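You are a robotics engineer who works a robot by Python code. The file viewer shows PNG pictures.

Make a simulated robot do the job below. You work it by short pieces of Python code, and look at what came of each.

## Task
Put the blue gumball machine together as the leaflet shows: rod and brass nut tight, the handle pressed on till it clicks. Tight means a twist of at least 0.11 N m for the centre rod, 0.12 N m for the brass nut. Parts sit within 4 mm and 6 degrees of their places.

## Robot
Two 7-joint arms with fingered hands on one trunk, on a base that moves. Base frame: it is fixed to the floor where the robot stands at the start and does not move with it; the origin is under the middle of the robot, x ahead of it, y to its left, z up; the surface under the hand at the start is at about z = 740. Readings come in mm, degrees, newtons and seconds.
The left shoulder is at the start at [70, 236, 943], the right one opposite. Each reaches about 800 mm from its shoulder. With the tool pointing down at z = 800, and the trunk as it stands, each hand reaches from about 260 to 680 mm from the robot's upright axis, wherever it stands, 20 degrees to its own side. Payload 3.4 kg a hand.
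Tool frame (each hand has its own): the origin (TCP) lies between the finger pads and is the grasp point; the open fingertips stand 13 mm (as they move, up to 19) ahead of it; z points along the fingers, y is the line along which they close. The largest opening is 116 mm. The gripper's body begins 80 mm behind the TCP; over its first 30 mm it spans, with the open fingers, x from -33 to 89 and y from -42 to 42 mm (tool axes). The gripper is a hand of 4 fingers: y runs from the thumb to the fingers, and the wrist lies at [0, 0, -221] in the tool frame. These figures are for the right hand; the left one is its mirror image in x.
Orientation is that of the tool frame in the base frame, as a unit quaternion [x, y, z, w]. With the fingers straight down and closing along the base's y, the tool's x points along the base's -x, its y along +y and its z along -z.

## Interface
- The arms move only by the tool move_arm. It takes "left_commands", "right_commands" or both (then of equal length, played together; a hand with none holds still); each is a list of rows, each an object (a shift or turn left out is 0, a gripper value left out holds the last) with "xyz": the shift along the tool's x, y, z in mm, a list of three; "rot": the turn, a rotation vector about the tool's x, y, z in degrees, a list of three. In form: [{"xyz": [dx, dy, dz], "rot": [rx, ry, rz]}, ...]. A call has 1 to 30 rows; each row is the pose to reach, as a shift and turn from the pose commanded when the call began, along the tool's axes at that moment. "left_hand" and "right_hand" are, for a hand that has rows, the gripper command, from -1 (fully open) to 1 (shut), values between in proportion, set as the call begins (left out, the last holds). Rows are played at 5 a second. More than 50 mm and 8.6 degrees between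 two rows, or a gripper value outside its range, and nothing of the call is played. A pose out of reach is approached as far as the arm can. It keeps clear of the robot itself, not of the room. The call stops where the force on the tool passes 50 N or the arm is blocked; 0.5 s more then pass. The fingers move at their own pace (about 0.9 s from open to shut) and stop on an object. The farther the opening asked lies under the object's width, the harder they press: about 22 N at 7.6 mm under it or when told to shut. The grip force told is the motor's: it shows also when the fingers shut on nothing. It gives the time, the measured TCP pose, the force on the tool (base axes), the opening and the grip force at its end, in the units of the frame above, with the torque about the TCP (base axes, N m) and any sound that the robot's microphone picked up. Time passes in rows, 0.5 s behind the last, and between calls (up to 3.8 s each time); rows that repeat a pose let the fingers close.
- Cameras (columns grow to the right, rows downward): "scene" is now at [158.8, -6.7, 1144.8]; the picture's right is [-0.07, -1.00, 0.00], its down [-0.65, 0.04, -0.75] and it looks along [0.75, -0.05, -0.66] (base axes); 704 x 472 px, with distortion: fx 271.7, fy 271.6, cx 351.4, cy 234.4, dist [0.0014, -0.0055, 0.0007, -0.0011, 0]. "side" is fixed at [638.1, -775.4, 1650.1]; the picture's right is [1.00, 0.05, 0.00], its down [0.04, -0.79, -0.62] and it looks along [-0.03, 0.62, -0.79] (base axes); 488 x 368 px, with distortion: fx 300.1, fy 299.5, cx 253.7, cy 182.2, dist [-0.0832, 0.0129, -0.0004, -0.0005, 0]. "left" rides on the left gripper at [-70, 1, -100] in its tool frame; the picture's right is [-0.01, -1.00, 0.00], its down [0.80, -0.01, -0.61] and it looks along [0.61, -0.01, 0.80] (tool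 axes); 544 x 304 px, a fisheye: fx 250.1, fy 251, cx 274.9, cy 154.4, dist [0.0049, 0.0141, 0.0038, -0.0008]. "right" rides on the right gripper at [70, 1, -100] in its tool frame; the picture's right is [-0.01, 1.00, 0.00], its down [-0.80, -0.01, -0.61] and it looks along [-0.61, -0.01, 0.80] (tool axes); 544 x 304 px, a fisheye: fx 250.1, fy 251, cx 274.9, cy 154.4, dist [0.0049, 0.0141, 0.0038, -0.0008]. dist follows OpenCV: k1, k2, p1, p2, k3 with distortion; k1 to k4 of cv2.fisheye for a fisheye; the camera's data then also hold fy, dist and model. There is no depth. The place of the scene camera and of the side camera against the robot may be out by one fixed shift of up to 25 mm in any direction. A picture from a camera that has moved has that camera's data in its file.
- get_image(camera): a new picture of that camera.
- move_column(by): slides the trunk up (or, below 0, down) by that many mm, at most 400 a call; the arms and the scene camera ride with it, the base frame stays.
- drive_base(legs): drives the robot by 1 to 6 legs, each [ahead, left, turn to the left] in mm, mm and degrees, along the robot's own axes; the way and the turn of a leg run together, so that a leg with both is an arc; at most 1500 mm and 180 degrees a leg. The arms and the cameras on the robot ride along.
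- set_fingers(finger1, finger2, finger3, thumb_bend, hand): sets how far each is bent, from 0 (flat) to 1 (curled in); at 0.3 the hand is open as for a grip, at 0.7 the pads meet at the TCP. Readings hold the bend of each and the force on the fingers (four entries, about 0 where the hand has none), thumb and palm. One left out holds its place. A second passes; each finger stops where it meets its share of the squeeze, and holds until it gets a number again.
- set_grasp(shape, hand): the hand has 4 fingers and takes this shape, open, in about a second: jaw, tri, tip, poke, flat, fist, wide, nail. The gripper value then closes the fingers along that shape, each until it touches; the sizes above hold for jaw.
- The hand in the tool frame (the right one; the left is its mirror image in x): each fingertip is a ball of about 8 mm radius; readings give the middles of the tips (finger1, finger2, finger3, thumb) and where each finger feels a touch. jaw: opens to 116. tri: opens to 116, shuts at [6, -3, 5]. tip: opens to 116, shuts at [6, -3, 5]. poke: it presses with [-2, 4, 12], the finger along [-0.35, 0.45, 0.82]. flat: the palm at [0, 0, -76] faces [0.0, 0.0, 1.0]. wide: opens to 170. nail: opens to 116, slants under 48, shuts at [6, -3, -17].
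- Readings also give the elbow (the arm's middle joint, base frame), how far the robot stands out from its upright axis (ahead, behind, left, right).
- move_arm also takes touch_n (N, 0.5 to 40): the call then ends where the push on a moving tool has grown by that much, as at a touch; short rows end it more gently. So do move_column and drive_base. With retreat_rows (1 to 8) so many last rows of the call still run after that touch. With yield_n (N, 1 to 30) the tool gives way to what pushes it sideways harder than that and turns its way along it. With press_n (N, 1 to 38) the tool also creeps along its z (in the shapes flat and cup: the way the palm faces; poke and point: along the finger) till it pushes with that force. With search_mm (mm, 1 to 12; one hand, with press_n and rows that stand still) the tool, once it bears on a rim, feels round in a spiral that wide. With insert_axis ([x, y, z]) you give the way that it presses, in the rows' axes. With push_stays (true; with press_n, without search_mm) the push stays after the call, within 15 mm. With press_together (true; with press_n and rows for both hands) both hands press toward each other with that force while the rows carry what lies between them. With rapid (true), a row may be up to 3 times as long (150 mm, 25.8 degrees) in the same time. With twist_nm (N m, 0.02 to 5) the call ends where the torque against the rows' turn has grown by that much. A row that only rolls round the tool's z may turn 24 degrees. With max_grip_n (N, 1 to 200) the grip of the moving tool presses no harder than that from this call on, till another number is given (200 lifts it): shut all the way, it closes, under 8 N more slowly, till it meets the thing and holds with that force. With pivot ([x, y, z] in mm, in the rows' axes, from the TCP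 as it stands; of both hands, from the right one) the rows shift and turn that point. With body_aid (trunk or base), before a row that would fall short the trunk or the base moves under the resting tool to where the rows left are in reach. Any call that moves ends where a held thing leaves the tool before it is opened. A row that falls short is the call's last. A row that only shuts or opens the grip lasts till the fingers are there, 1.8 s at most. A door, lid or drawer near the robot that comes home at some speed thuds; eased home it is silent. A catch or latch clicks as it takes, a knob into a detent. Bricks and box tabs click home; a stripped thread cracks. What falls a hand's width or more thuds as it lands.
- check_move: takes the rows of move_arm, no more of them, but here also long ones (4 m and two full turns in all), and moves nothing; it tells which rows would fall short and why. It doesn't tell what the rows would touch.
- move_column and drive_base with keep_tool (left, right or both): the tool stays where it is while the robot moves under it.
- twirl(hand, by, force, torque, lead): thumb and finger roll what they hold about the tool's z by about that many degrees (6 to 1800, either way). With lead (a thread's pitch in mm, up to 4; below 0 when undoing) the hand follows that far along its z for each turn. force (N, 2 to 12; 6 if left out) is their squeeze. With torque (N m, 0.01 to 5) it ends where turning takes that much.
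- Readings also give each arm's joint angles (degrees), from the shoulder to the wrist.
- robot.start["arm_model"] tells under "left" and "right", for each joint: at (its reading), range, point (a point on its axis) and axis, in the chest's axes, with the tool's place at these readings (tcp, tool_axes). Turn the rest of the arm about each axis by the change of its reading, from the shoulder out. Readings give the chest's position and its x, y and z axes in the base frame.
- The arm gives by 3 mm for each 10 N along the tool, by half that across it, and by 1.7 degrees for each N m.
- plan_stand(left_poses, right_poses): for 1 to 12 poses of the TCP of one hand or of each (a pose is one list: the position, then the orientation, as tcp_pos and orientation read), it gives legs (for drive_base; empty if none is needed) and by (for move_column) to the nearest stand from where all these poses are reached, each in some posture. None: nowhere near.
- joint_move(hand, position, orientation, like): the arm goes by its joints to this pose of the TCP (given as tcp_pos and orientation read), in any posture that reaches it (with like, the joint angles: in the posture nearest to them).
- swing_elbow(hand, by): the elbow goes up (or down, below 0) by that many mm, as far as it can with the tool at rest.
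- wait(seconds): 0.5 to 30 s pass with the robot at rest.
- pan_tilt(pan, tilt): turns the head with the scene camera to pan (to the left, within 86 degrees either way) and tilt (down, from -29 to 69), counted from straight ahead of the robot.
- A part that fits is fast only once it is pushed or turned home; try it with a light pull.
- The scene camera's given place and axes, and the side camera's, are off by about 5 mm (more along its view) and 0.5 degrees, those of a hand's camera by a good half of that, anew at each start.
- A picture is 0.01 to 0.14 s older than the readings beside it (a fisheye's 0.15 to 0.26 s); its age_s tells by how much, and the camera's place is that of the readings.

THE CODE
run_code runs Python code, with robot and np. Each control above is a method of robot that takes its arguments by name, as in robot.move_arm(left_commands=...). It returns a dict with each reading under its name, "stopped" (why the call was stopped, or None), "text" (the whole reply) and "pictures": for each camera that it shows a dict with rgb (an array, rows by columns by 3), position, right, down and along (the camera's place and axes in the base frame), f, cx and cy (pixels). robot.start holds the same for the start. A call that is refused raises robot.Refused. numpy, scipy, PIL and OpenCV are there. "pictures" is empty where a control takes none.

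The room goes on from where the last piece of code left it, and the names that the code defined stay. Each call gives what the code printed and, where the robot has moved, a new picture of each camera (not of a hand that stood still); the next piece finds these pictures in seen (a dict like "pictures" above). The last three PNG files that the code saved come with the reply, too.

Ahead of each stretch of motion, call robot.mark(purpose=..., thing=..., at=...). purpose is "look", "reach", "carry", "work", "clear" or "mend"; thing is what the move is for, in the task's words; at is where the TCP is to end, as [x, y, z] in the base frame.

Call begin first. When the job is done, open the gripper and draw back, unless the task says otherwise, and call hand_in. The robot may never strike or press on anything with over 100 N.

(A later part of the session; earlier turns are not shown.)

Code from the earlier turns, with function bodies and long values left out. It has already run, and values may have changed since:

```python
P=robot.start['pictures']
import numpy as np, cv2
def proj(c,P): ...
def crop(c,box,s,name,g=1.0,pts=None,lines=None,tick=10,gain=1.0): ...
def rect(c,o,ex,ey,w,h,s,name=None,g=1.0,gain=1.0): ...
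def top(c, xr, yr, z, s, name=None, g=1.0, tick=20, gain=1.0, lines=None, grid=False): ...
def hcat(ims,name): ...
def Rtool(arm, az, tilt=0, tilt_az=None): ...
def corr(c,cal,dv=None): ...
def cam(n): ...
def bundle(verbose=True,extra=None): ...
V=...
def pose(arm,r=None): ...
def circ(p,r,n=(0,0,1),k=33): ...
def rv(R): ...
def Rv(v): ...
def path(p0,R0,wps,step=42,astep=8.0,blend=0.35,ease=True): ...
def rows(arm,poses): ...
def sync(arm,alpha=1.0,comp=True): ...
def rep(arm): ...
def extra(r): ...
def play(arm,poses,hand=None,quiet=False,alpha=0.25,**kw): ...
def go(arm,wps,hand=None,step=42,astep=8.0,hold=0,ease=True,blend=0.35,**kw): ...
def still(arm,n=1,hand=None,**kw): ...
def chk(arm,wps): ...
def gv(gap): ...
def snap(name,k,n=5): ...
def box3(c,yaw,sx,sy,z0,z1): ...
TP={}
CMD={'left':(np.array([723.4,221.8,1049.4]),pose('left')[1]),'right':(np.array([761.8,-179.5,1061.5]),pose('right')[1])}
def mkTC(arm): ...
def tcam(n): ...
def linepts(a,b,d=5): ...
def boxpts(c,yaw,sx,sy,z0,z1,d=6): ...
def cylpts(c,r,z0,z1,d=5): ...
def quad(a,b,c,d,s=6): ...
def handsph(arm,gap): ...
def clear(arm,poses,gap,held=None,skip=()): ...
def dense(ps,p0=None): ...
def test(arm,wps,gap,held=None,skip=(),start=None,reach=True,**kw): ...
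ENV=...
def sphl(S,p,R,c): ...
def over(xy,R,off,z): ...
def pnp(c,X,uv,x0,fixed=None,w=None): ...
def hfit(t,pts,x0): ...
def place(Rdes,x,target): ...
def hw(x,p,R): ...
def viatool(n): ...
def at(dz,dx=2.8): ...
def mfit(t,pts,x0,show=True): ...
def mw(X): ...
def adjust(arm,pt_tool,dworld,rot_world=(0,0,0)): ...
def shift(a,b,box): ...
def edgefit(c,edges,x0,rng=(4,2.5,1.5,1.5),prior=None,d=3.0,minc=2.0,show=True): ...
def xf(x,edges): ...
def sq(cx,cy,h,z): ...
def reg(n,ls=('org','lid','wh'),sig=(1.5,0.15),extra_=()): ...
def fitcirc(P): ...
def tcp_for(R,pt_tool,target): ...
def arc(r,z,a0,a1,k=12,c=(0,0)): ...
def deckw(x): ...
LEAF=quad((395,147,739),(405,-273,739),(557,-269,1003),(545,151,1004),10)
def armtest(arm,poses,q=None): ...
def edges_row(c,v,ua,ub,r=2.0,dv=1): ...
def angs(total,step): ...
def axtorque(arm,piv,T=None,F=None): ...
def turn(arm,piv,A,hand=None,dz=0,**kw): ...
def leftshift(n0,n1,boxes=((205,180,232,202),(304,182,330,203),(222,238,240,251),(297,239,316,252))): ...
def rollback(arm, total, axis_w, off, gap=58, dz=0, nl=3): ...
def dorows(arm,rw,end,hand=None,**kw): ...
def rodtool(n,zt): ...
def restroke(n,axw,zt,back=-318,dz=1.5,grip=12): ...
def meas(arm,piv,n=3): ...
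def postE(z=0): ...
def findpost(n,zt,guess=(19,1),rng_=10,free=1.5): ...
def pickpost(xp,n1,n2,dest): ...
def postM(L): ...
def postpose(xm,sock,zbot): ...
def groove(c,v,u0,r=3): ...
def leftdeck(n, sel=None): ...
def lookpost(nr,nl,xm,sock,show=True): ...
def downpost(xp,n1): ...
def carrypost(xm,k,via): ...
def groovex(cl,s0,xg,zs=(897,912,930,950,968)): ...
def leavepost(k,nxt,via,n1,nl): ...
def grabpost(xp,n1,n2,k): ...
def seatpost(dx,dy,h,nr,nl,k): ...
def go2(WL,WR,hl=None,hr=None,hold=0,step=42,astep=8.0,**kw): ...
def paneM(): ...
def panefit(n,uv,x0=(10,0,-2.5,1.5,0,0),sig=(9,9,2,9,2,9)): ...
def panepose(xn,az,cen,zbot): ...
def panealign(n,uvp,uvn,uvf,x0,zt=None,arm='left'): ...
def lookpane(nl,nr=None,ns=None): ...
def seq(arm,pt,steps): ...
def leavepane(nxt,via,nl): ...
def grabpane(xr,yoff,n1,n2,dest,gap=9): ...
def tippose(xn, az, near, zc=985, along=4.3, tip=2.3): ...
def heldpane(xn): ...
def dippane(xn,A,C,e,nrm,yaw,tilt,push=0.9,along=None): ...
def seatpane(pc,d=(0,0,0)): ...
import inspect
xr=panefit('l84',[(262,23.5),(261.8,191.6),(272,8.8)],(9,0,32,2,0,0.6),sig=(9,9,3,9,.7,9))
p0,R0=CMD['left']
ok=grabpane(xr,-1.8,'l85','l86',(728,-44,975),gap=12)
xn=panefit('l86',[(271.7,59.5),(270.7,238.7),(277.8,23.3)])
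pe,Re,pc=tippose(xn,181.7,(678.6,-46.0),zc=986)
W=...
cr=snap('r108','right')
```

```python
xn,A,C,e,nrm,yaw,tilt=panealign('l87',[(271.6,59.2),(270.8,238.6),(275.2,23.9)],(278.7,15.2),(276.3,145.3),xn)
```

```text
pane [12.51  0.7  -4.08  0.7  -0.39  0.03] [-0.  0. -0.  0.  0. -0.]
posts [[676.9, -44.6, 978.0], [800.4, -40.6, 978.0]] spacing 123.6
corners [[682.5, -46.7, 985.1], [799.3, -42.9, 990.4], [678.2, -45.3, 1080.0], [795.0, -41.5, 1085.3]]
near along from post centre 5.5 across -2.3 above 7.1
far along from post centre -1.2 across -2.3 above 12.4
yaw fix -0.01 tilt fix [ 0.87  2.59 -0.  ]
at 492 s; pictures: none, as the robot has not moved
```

```python
r,pc=dippane(xn,A,C,e,nrm,yaw,tilt)
cl=lookpane('l88');cr=snap('r109','right')
crop(cr,(172,60,372,260),4,'b.png',g=0.7)
p,R=pose('left');print(p+R@pc, r['stopped'])
```

```text
left t 495.3 tcp [ 727.3  -44.  1048.8] err [ 0.7 -1.  -0.9] rot [0.1 0.2 0. ] F [0.0, 0.0, -0.8] T [0.02, 0.01, 0.01] gap 0.7 grip 11.8 ff [10.4, 11.7, 11.4, 0.0, 10.5, 0.0]
    j [84, 16, -81, 93, 84, -96, -12] elbow [621, 246, 1235] chest z 1262.1 tips [[-19.1, 6.4, 3.9], [19.2, 6.4, 3.9], [19.2, -5.8, 3.9], [-18.5, -6.4, 4.2]]
  > left_touch: [[-19.5, 1.8, 4.4], [19.2, 1.8, 3.2], [19.4, -1.6, 4.0], [-18.4, -1.0, 3.8]]
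  > left joints allow a turn about the tool's z of: [160.0, -190.0]
[681.05 -46.08 958.12] None
at 495 s; pictures: scene, left, side, a.png, b.png
```

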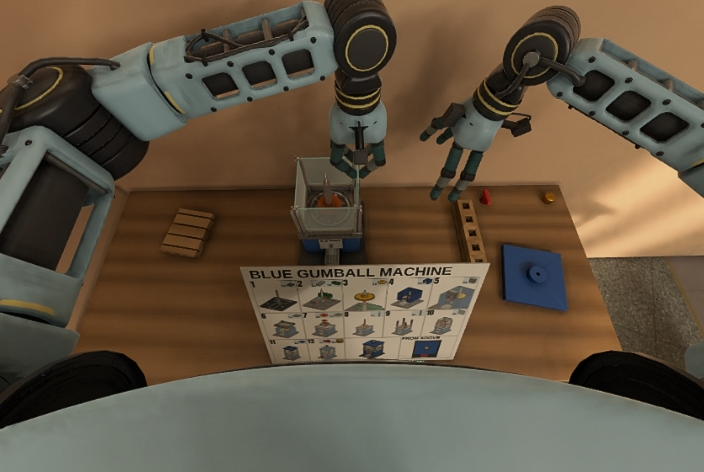

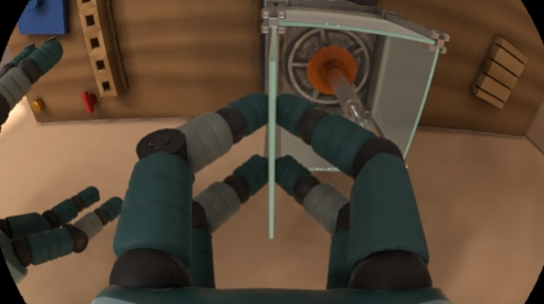

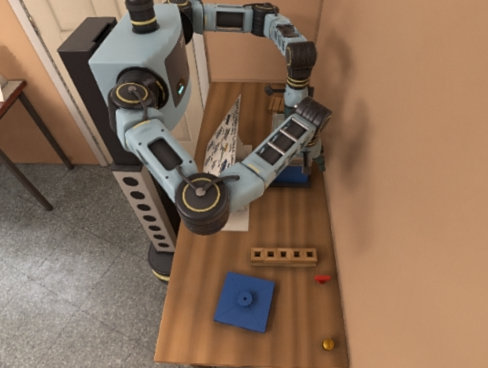

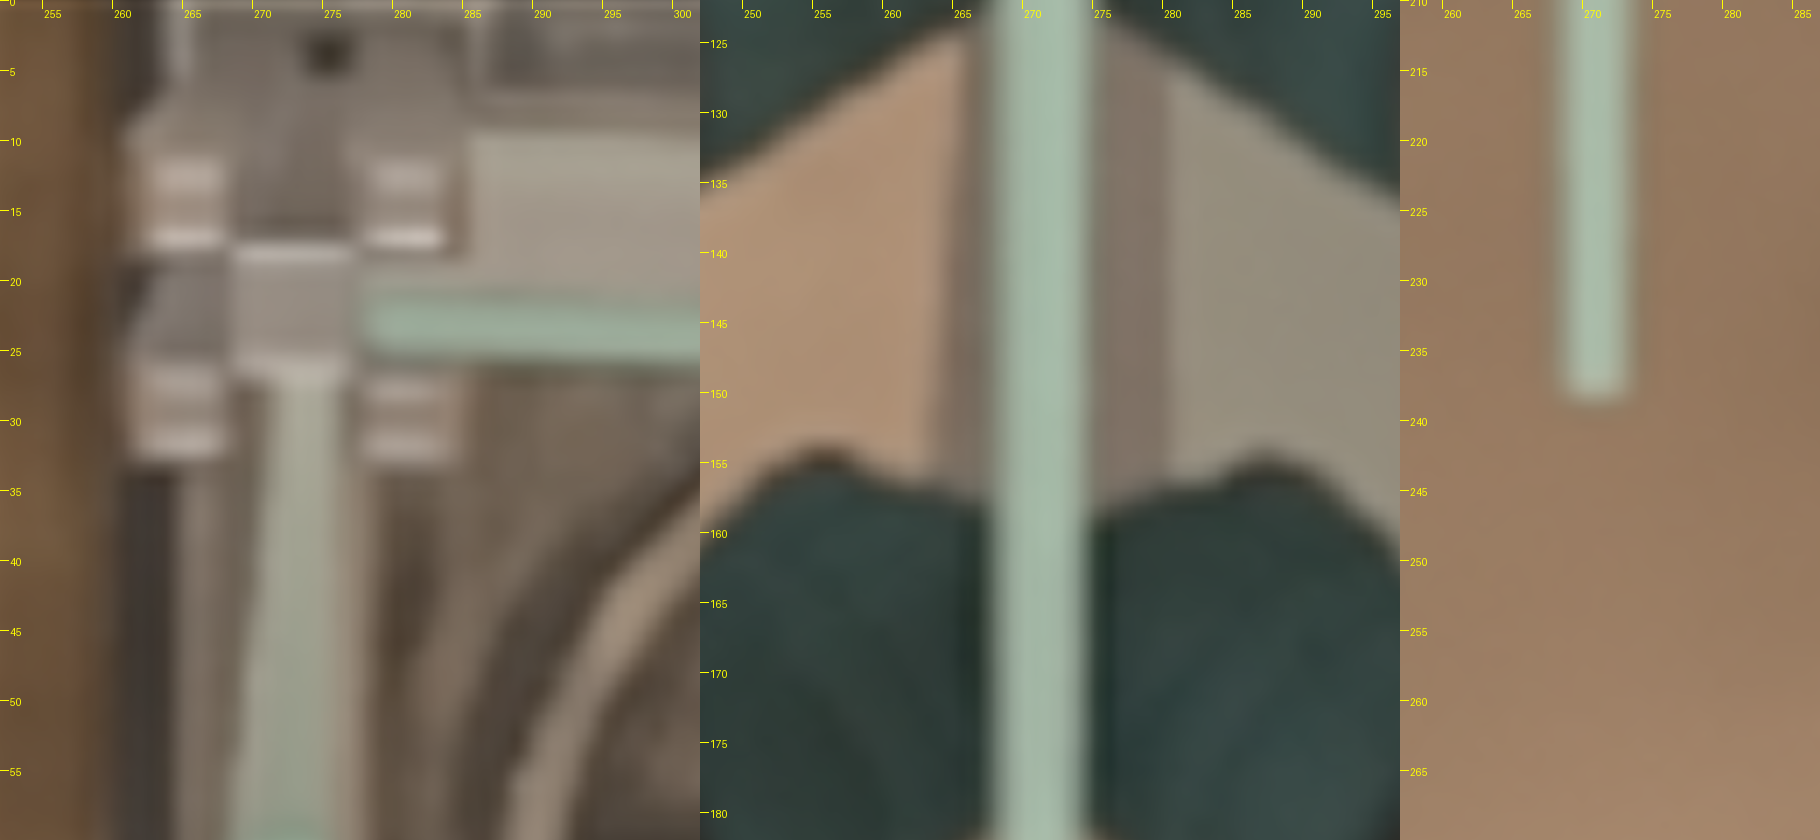

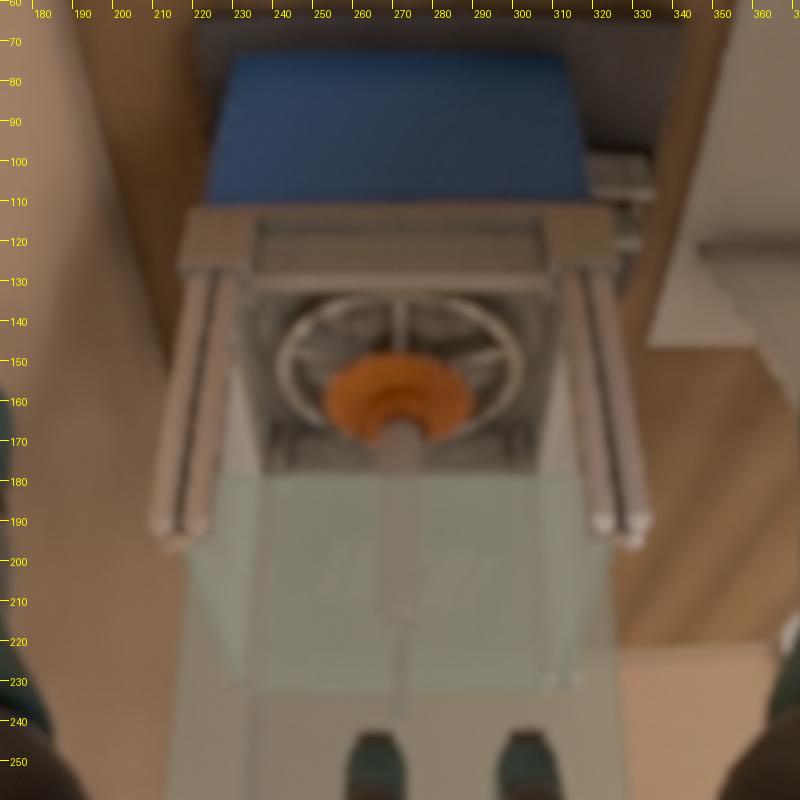

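```python
p,R=pose('left')
robot.mark(purpose="carry", thing="pane", at=[float(p[0]),float(p[1]),972.0])
zb=seatpane(pc)
cr=snap('r110','right');cl=snap('l89','left')
hcat([crop(cr,(172,60,372,260),4,None,g=0.7),crop(cl,(172,0,372,280),2.86,None,g=0.7)],'a.png')
```

```text
left t 499.4 tcp [727.7 -44.  972.3] err [ 0.9 -0.7  7.8] rot [0.1 0.1 0. ] F [0.5, -0.6, 0.4] T [0.04, -0.02, 0.02] gap 1.4 grip 12.2 ff [10.9, 12.2, 12.1, 0.0, 11.1, 0.1]
    j [78, 16, -88, 91, 78, -88, -13] elbow [618, 245, 1204] chest z 1258.4 tips [[-19.1, 6.4, 3.9], [19.2, 6.4, 3.9], [18.8, -7.2, 3.8], [-17.2, -6.6, 3.7]]
STOPPED: stopped in row 18 (left hand): the force on the tool changed by as much as was asked; the commanded pose now lies on the row's line, as far along as the tool got
  > left_touch: [[-18.9, 2.0, 5.0], [18.5, 1.7, 3.6], [18.3, -0.5, 3.1], [-18.6, -0.3, 4.4]]
  > left joints allow a turn about the tool's z of: [160.0, -190.0]
bottom [681.5 -46.1 881.6]
at 499 s; pictures: scene, left, side, a.png
```

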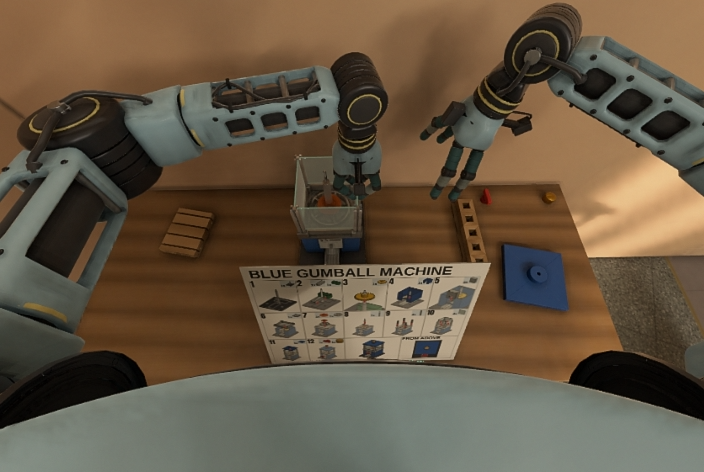

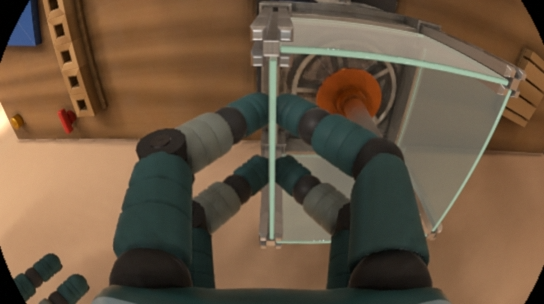

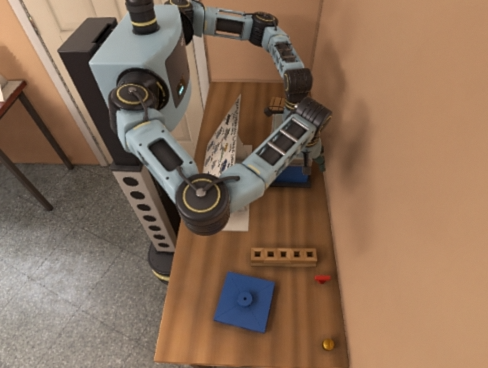

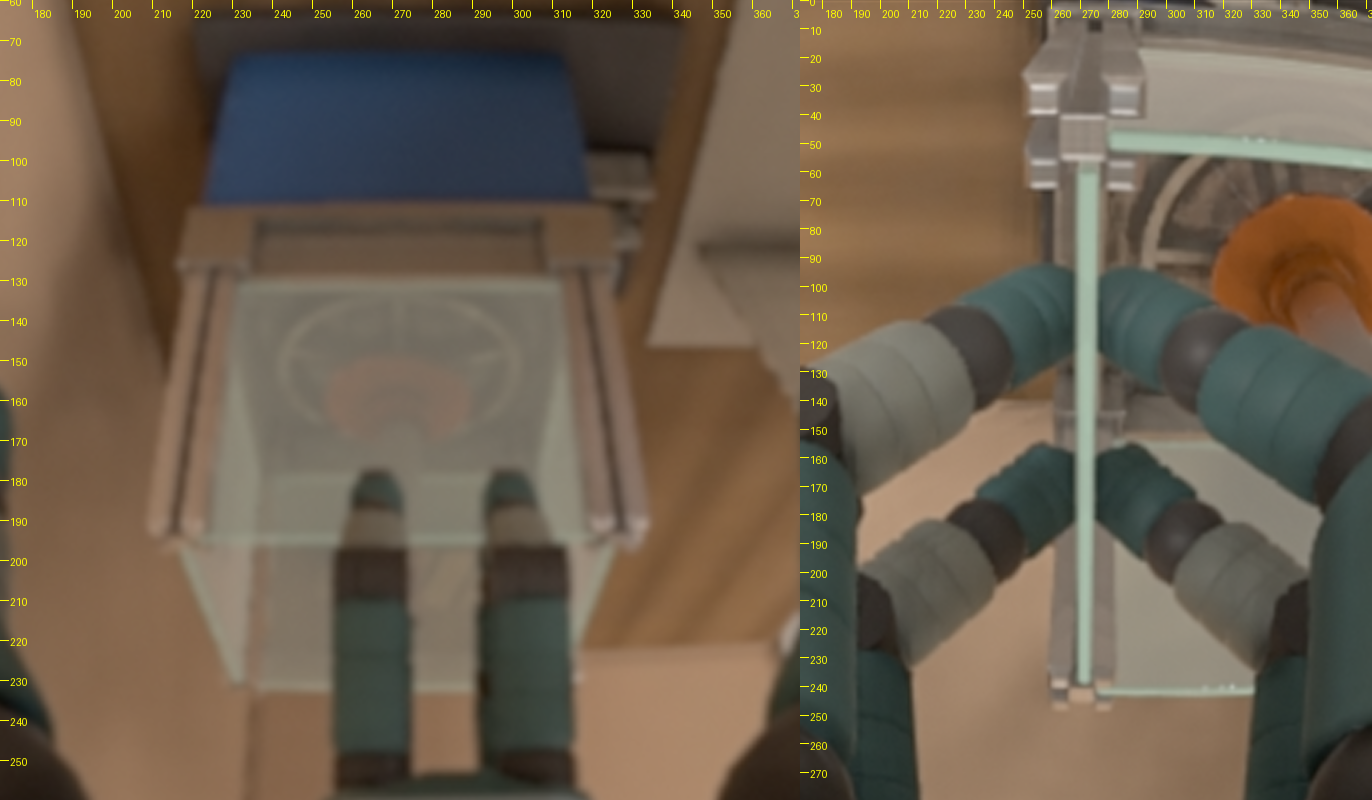

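```python
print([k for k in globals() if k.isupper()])
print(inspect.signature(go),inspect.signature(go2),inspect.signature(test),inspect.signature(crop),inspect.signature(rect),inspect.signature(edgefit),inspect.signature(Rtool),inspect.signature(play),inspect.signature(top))
import os,glob
print(sorted(glob.glob('*.png'))[:80])
print(list(TP.keys())[:200])
```

```text
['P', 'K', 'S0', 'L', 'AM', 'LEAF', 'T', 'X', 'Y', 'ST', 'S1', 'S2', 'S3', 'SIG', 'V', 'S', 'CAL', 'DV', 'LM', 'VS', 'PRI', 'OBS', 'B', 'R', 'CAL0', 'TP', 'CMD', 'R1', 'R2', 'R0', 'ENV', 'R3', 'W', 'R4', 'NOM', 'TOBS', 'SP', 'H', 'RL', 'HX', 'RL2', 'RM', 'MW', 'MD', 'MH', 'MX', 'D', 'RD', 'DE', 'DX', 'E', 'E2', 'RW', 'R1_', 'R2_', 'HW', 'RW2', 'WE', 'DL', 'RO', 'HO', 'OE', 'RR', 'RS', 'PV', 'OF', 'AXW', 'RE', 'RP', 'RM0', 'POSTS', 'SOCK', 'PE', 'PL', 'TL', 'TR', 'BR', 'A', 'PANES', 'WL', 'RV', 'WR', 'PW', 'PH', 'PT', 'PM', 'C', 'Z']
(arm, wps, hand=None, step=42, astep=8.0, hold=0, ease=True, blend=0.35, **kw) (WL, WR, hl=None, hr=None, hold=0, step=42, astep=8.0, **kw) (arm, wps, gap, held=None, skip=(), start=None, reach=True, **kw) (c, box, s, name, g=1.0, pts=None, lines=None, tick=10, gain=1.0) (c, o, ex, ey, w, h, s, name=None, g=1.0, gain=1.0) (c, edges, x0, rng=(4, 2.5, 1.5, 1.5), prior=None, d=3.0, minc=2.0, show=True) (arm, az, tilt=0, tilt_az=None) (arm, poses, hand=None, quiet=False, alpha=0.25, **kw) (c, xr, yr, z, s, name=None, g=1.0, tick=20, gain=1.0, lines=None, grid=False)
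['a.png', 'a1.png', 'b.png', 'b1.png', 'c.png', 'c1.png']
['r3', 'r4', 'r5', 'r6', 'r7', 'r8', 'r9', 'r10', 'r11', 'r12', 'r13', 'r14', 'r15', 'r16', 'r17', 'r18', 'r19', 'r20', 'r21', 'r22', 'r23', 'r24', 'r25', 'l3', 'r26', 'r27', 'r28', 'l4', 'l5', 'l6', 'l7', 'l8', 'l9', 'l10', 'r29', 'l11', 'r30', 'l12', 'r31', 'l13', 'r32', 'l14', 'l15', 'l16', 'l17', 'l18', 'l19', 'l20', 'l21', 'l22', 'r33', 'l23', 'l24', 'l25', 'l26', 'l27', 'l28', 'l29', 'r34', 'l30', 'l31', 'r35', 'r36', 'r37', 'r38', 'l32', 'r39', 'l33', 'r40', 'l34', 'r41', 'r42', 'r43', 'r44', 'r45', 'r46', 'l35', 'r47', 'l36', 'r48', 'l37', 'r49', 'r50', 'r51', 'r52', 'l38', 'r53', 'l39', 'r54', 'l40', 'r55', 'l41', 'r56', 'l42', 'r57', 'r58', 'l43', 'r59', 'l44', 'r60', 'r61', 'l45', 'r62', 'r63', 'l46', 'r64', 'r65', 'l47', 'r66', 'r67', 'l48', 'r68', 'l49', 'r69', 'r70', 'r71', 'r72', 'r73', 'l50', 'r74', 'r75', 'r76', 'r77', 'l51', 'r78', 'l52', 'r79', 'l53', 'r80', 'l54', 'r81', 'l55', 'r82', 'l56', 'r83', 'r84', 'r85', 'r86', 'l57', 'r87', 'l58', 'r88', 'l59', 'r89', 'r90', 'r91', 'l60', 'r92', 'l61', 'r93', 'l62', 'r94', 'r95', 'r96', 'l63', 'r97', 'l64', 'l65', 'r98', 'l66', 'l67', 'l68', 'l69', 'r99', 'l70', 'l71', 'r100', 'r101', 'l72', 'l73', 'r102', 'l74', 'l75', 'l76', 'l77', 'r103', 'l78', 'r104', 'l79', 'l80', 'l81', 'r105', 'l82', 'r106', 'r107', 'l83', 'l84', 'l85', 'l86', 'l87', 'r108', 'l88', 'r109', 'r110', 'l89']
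at 499 s; pictures: none, as the robot has not moved
```

```python
print(type(P), list(P.keys())[:40] if isinstance(P,dict) else P)
print(LEAF)
```

```text
<class 'dict'> ['scene', 'right', 'left', 'side']
[[ 395.    147.    739.  ]
 [ 395.23  137.23  739.  ]
 [ 395.47  127.47  739.  ]
 ...
 [ 556.44 -249.47 1003.05]
 [ 556.72 -259.23 1003.02]
 [ 557.   -269.   1003.  ]]
at 499 s; pictures: none, as the robot has not moved
```

```python
from PIL import Image
print([k for k in V if k[0] in 'sd'])
# which stored pictures see a given point best
def best(pt,k=8,pref=None):
    out=[]
    for n in V:
        try:
            c=cam(n)
            d=np.array(pt)-np.array(c['position'])
            if d@np.array(c['along'])<0.3*np.linalg.norm(d):continue
            uv=proj(c,np.array([pt],float))[0];h,w=c['rgb'].shape[:2]
            if 15<uv[0]<w-15 and 10<uv[1]<h-10: out.append((round(np.linalg.norm(d)/c['f'],2),n,uv.round(0).tolist(),(d/np.linalg.norm(d)).round(2).tolist()))
        except Exception as ex: pass
    out.sort();return out[:k]
for nm,pt in (('leaf',(425,0,790)),('handle',(838,-428,755)),('nut',(838,-620,750)),('lid',(604,-508,760))):
    print(nm);[print('  ',o) for o in best(pt,10)]
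print('shaft');[print('  ',o) for o in best((658,16,820),40)]
```

```text
['s0', 's1', 's2', 's3', 'd', 's4', 'd1', 's5', 's6', 's7', 's8', 's9', 's10', 'd2', 's11', 's12', 's13', 'd3', 's14', 'd4', 's15', 's16', 's17', 's18', 's19', 's20']
leaf
   (np.float64(1.24), 'l20', [27.0, 128.0], [-0.82, -0.31, -0.49])
   (np.float64(1.32), 'l19', [48.0, 109.0], [-0.77, -0.29, -0.57])
   (np.float64(1.34), 'l21', [53.0, 104.0], [-0.75, -0.29, -0.59])
   (np.float64(1.36), 'r44', [492.0, 275.0], [-0.74, 0.64, -0.2])
   (np.float64(1.37), 'l18', [64.0, 96.0], [-0.74, -0.27, -0.62])
   (np.float64(1.37), 'r41', [494.0, 274.0], [-0.75, 0.64, -0.19])
   (np.float64(1.37), 'r42', [494.0, 273.0], [-0.75, 0.63, -0.2])
   (np.float64(1.37), 'r43', [491.0, 274.0], [-0.74, 0.64, -0.2])
   (np.float64(1.4), 'r40', [483.0, 251.0], [-0.73, 0.62, -0.28])
   (np.float64(1.4), 'r45', [476.0, 248.0], [-0.71, 0.63, -0.31])
handle
   (np.float64(0.79), 'r49', [176.0, 114.0], [0.44, -0.36, -0.82])
   (np.float64(0.79), 'r50', [178.0, 112.0], [0.44, -0.35, -0.83])
   (np.float64(0.85), 'r4', [209.0, 245.0], [0.33, 0.8, -0.51])
   (np.float64(0.85), 'r5', [211.0, 245.0], [0.32, 0.8, -0.51])
   (np.float64(1.02), 'r48', [200.0, 81.0], [0.34, -0.27, -0.9])
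   (np.float64(1.02), 'r51', [201.0, 81.0], [0.34, -0.27, -0.9])
   (np.float64(1.07), 'r3', [225.0, 175.0], [0.25, 0.64, -0.73])
   (np.float64(1.47), 'r12', [42.0, 79.0], [0.78, 0.04, -0.62])
   (np.float64(1.98), 'r92', [509.0, 46.0], [-0.04, -0.78, -0.63])
   (np.float64(2.0), 'r2', [140.0, 84.0], [0.29, -0.5, -0.82])
nut
   (np.float64(1.29), 'r50', [27.0, 118.0], [0.27, -0.81, -0.52])
   (np.float64(1.3), 'r49', [26.0, 120.0], [0.27, -0.81, -0.52])
   (np.float64(1.34), 'r94', [522.0, 22.0], [0.08, -0.78, -0.62])
   (np.float64(1.43), 'r93', [499.0, 14.0], [0.07, -0.73, -0.68])
   (np.float64(1.44), 'r51', [63.0, 92.0], [0.24, -0.72, -0.65])
   (np.float64(1.45), 'r48', [63.0, 91.0], [0.24, -0.72, -0.65])
   (np.float64(1.49), 'r95', [488.0, 13.0], [0.06, -0.71, -0.7])
   (np.float64(2.49), 'r2', [71.0, 94.0], [0.24, -0.71, -0.66])
   (np.float64(2.58), 'r1', [83.0, 125.0], [0.35, -0.68, -0.64])
   (np.float64(2.89), 'l88', [36.0, 103.0], [0.25, -0.8, -0.55])
lid
   (np.float64(0.81), 'r36', [31.0, 125.0], [0.82, 0.23, -0.52])
   (np.float64(0.81), 'r37', [24.0, 119.0], [0.82, 0.26, -0.5])
   (np.float64(0.86), 'r4', [512.0, 146.0], [-0.77, 0.42, -0.48])
   (np.float64(0.86), 'r5', [512.0, 146.0], [-0.77, 0.42, -0.48])
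   (np.float64(0.89), 'r35', [58.0, 105.0], [0.75, 0.22, -0.62])
   (np.float64(1.04), 'r74', [419.0, 104.0], [-0.34, -0.55, -0.76])
   (np.float64(1.04), 'r75', [420.0, 103.0], [-0.33, -0.56, -0.76])
   (np.float64(1.07), 'r3', [453.0, 94.0], [-0.62, 0.34, -0.71])
   (np.float64(1.1), 'r84', [411.0, 137.0], [-0.46, -0.53, -0.71])
   (np.float64(1.11), 'r83', [411.0, 140.0], [-0.47, -0.53, -0.71])
shaft
   (np.float64(0.32), 'r10', [269.0, 179.0], [0.68, -0.01, -0.73])
   (np.float64(0.32), 'r9', [268.0, 176.0], [0.68, -0.01, -0.74])
   (np.float64(0.34), 'r8', [275.0, 160.0], [0.63, 0.02, -0.78])
   (np.float64(0.35), 'r7', [276.0, 151.0], [0.6, 0.02, -0.8])
   (np.float64(0.48), 'r6', [269.0, 114.0], [0.47, -0.01, -0.88])
   (np.float64(0.59), 'l20', [238.0, 125.0], [-0.13, -0.55, -0.83])
   (np.float64(0.6), 'r11', [271.0, 87.0], [0.38, 0.01, -0.93])
   (np.float64(0.62), 'r27', [411.0, 101.0], [-0.52, 0.34, -0.78])
   (np.float64(0.67), 'r17', [519.0, 174.0], [-0.83, 0.39, -0.4])
   (np.float64(0.69), 'r15', [506.0, 164.0], [-0.8, 0.38, -0.46])
   (np.float64(0.69), 'r16', [506.0, 164.0], [-0.8, 0.38, -0.46])
   (np.float64(0.71), 'l19', [244.0, 97.0], [-0.11, -0.46, -0.88])
   (np.float64(0.75), 'l21', [246.0, 91.0], [-0.1, -0.43, -0.9])
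   (np.float64(0.75), 'l29', [170.0, 99.0], [-0.42, -0.4, -0.81])
   (np.float64(0.75), 'l30', [167.0, 100.0], [-0.43, -0.4, -0.81])
   (np.float64(0.75), 'r39', [389.0, 65.0], [-0.44, 0.34, -0.83])
   (np.float64(0.79), 'l18', [253.0, 81.0], [-0.09, -0.39, -0.92])
   (np.float64(0.82), 'r47', [378.0, 64.0], [-0.4, 0.24, -0.88])
   (np.float64(0.83), 'r26', [373.0, 65.0], [-0.39, 0.25, -0.89])
   (np.float64(0.87), 'r18', [449.0, 159.0], [-0.65, 0.47, -0.6])
   (np.float64(0.91), 'l28', [193.0, 76.0], [-0.34, -0.33, -0.88])
   (np.float64(0.96), 'r25', [364.0, 52.0], [-0.35, 0.21, -0.91])
   (np.float64(0.96), 'r46', [362.0, 51.0], [-0.35, 0.21, -0.92])
   (np.float64(0.98), 'l31', [192.0, 70.0], [-0.31, -0.3, -0.9])
   (np.float64(0.98), 'r24', [400.0, 249.0], [-0.48, 0.76, -0.43])
   (np.float64(0.99), 'l27', [197.0, 67.0], [-0.33, -0.31, -0.89])
   (np.float64(0.99), 'r38', [359.0, 45.0], [-0.33, 0.23, -0.92])
   (np.float64(1.05), 'l72', [296.0, 71.0], [-0.07, 0.32, -0.94])
   (np.float64(1.06), 'r87', [330.0, 59.0], [-0.27, -0.24, -0.93])
   (np.float64(1.06), 'r97', [207.0, 68.0], [-0.27, 0.24, -0.93])
   (np.float64(1.07), 'r68', [305.0, 99.0], [-0.43, 0.07, -0.9])
   (np.float64(1.08), 'r67', [306.0, 102.0], [-0.44, 0.07, -0.9])
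   (np.float64(1.09), 'r29', [347.0, 271.0], [-0.29, 0.87, -0.41])
   (np.float64(1.09), 'r30', [347.0, 271.0], [-0.29, 0.87, -0.41])
   (np.float64(1.09), 'r31', [347.0, 271.0], [-0.29, 0.86, -0.41])
   (np.float64(1.09), 'r32', [348.0, 272.0], [-0.29, 0.87, -0.4])
   (np.float64(1.09), 'r33', [347.0, 271.0], [-0.29, 0.87, -0.41])
   (np.float64(1.1), 'r28', [347.0, 272.0], [-0.29, 0.87, -0.41])
   (np.float64(1.1), 'r34', [348.0, 272.0], [-0.29, 0.87, -0.4])
   (np.float64(1.1), 'r72', [307.0, 109.0], [-0.47, 0.07, -0.88])
at 499 s; pictures: none, as the robot has not moved
```

```python
def around(n,pt,w,s,g=0.7,tick=10):
    c=cam(n);u,v=proj(c,np.array([pt],float))[0]
    return crop(c,(int(max(0,u-w)),int(max(0,v-w)),int(max(0,u-w))+2*w,int(max(0,v-w))+2*w),s,None,g=g,tick=tick)
hcat([around('r49',(838,-428,755),45,6),around('r4',(838,-428,755),45,6),around('r12',(838,-428,755),30,9)],'a.png')
hcat([around('r10',(658,16,820),70,4),around('l20',(658,16,820),56,5),around('r17',(658,16,820),40,7)],'b.png')
hcat([around('r49',(838,-620,750),25,10),around('r94',(838,-620,750),21,12),around('r74',(604,-508,760),100,2.5)],'c.png')
```

```text
at 499 s; pictures: a.png, b.png, c.png
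```

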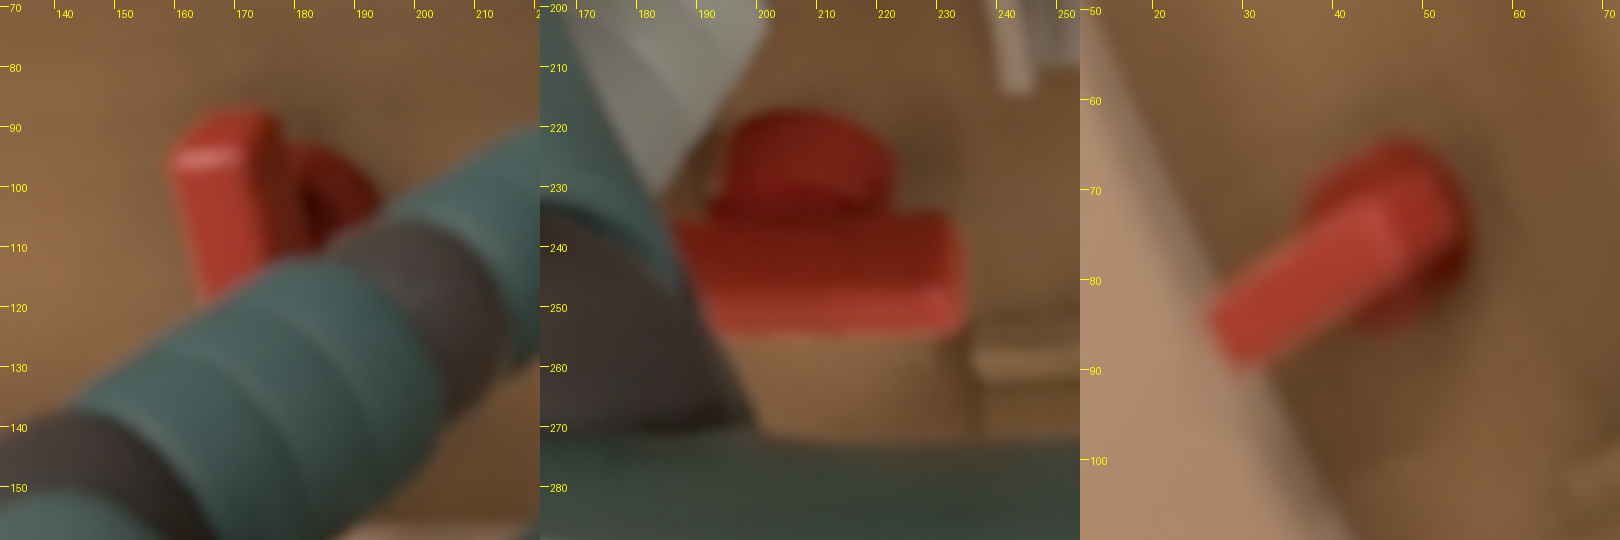

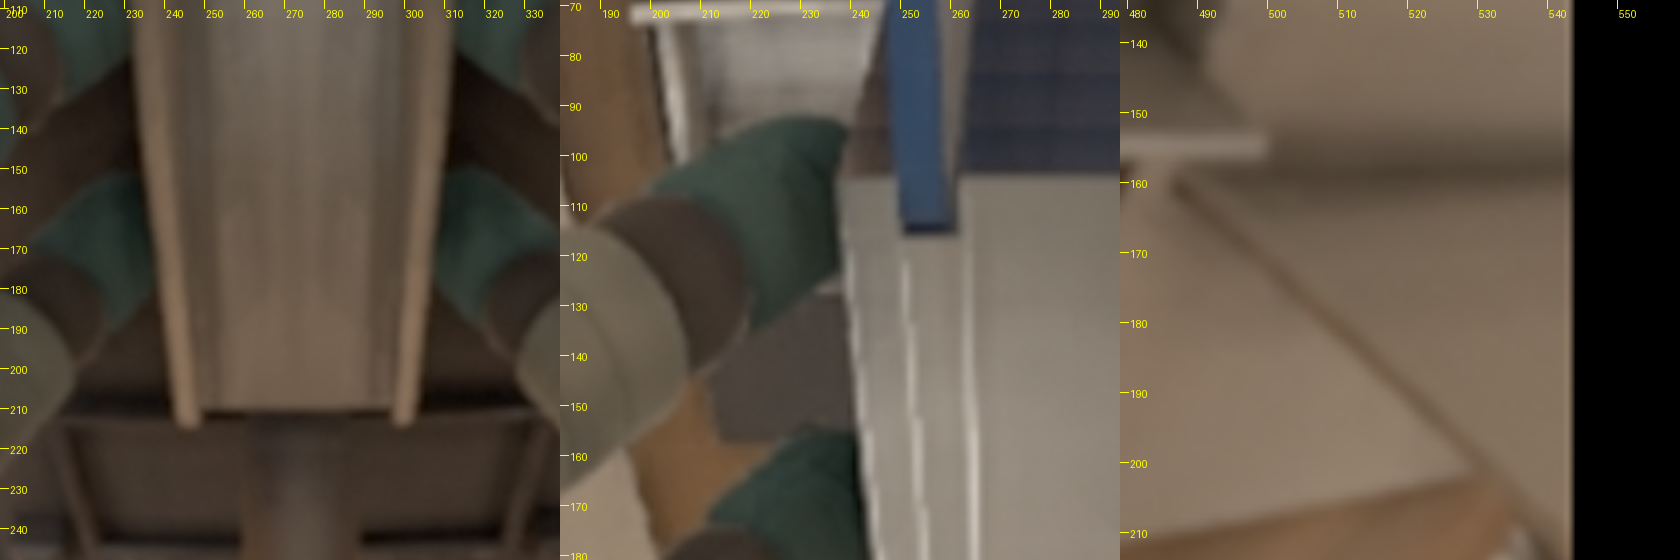

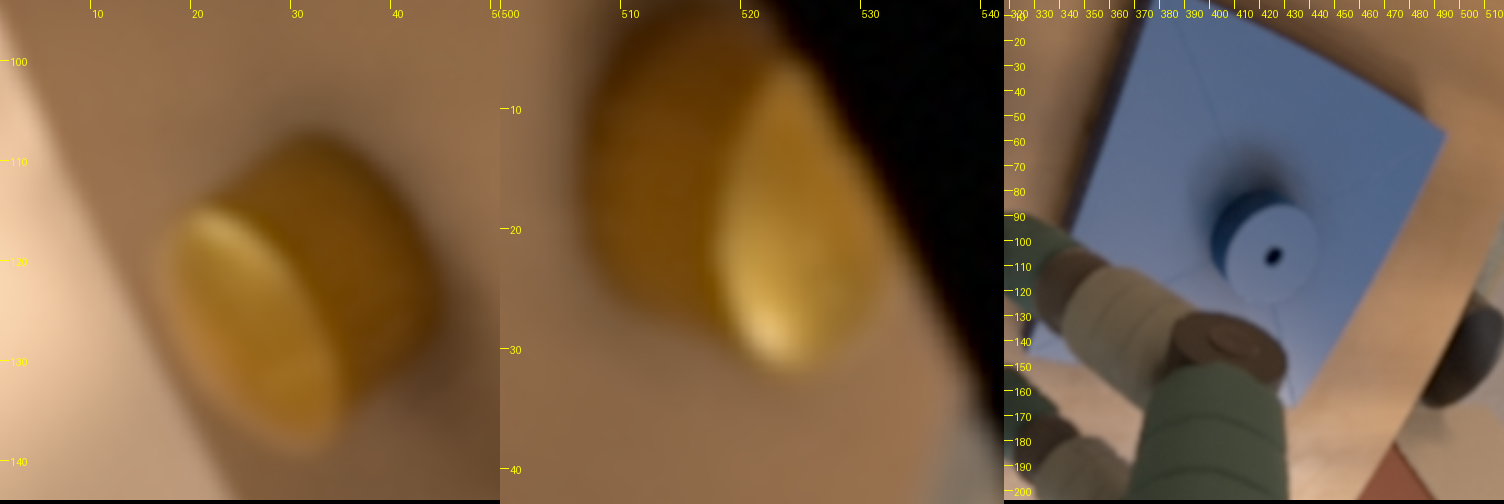

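```python
for n in ['s0','s1','s2','s3','s4','s5']:
    c=cam(n);print(n,np.round(c['position']),proj(c,np.array([(395,147,745),(405,-273,745),(545,151,1004),(557,-269,1003.)])).round(0).tolist())
o=np.array([545,151,1004.]);ex=np.array([12,-420,-1.]);ex/=np.linalg.norm(ex);ey=np.array([395,147,745.])-o;Ly=np.linalg.norm(ey);ey/=Ly
print(Ly)
rect(cam('s3'),o+ey*190,ex,ey,420,115,4.4,'a.png',g=0.9)
rect(cam('s2'),o+ey*190,ex,ey,420,115,4.4,'b.png',g=0.9)
```

```text
s0 [ 162.   -2. 1159.] [[249.0, 338.0], [499.0, 318.0], [225.0, 145.0], [509.0, 136.0]]
s1 [ 365.  -41. 1160.] [[171.0, 520.0], [548.0, 474.0], [110.0, 244.0], [577.0, 218.0]]
s2 [ 444.  -40. 1378.] [[217.0, 610.0], [508.0, 569.0], [178.0, 431.0], [526.0, 394.0]]
s3 [ 412.  -33. 1340.] [[259.0, 365.0], [471.0, 361.0], [213.0, 246.0], [526.0, 240.0]]
s4 [ 412.  -32. 1337.] [[259.0, 365.0], [472.0, 361.0], [212.0, 245.0], [528.0, 239.0]]
s5 [ 413.  -34. 1336.] [[259.0, 365.0], [472.0, 361.0], [211.0, 245.0], [528.0, 238.0]]
299.3275797516828
at 499 s; pictures: a.png, b.png
```

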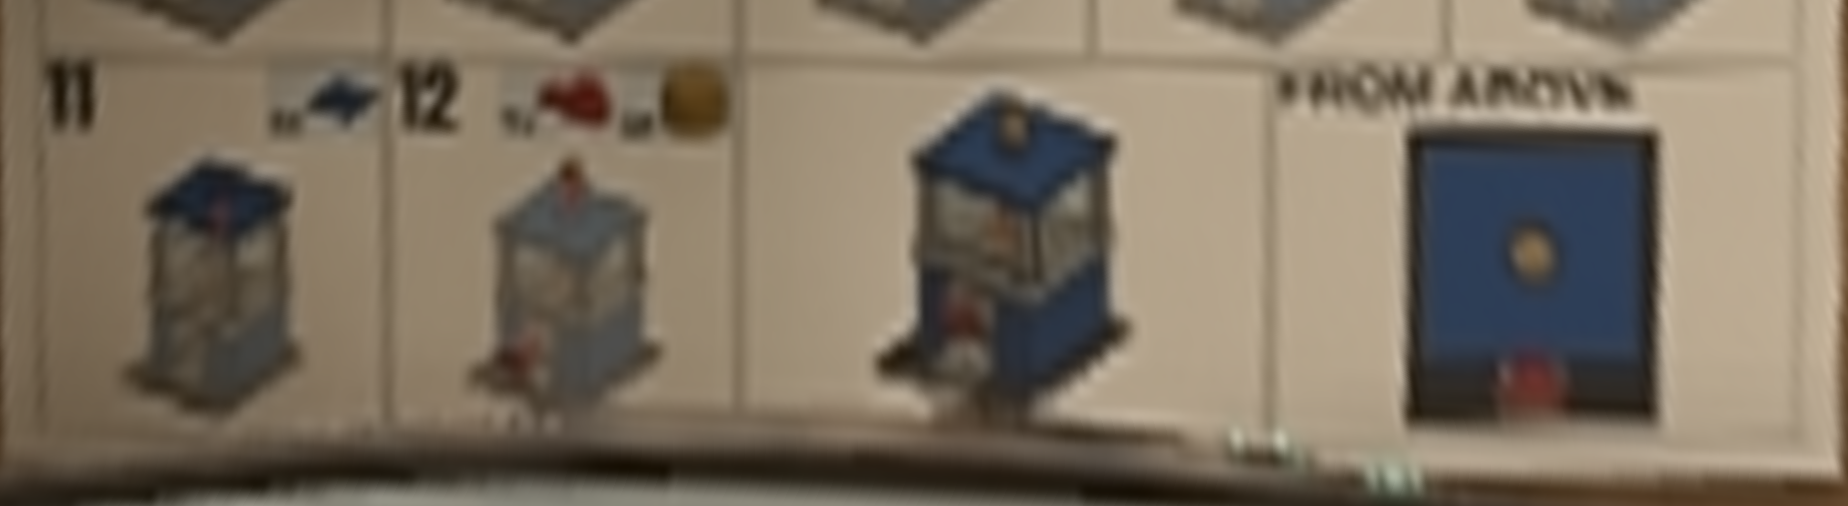

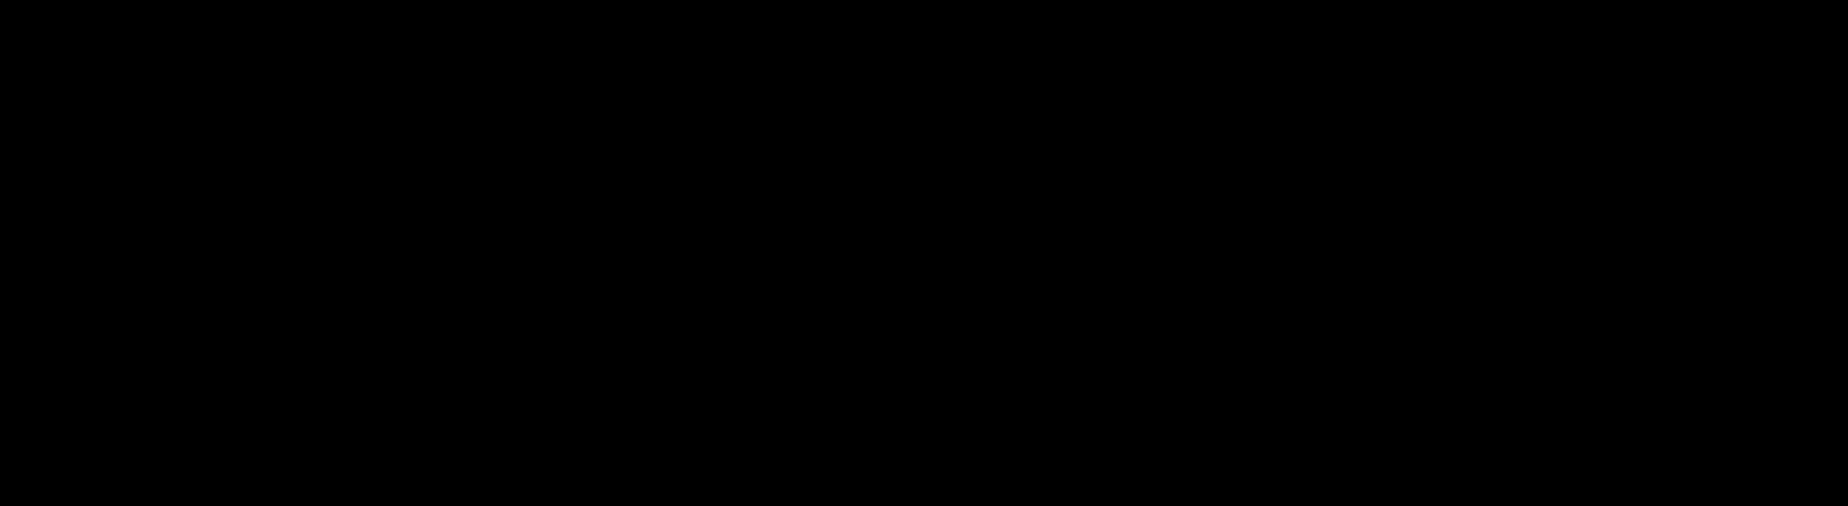

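```python
rect(cam('s0'),o+ey*190,ex,ey,420,115,4.4,'a.png',g=0.9)
rect(cam('s1'),o+ey*170,ex,ey,420,135,4.4,'b.png',g=0.9)
hcat([around('r36',(604,-508,760),60,5),around('r4',(604,-508,760),60,5)],'c.png')
```

```text
at 499 s; pictures: a.png, b.png, c.png
```

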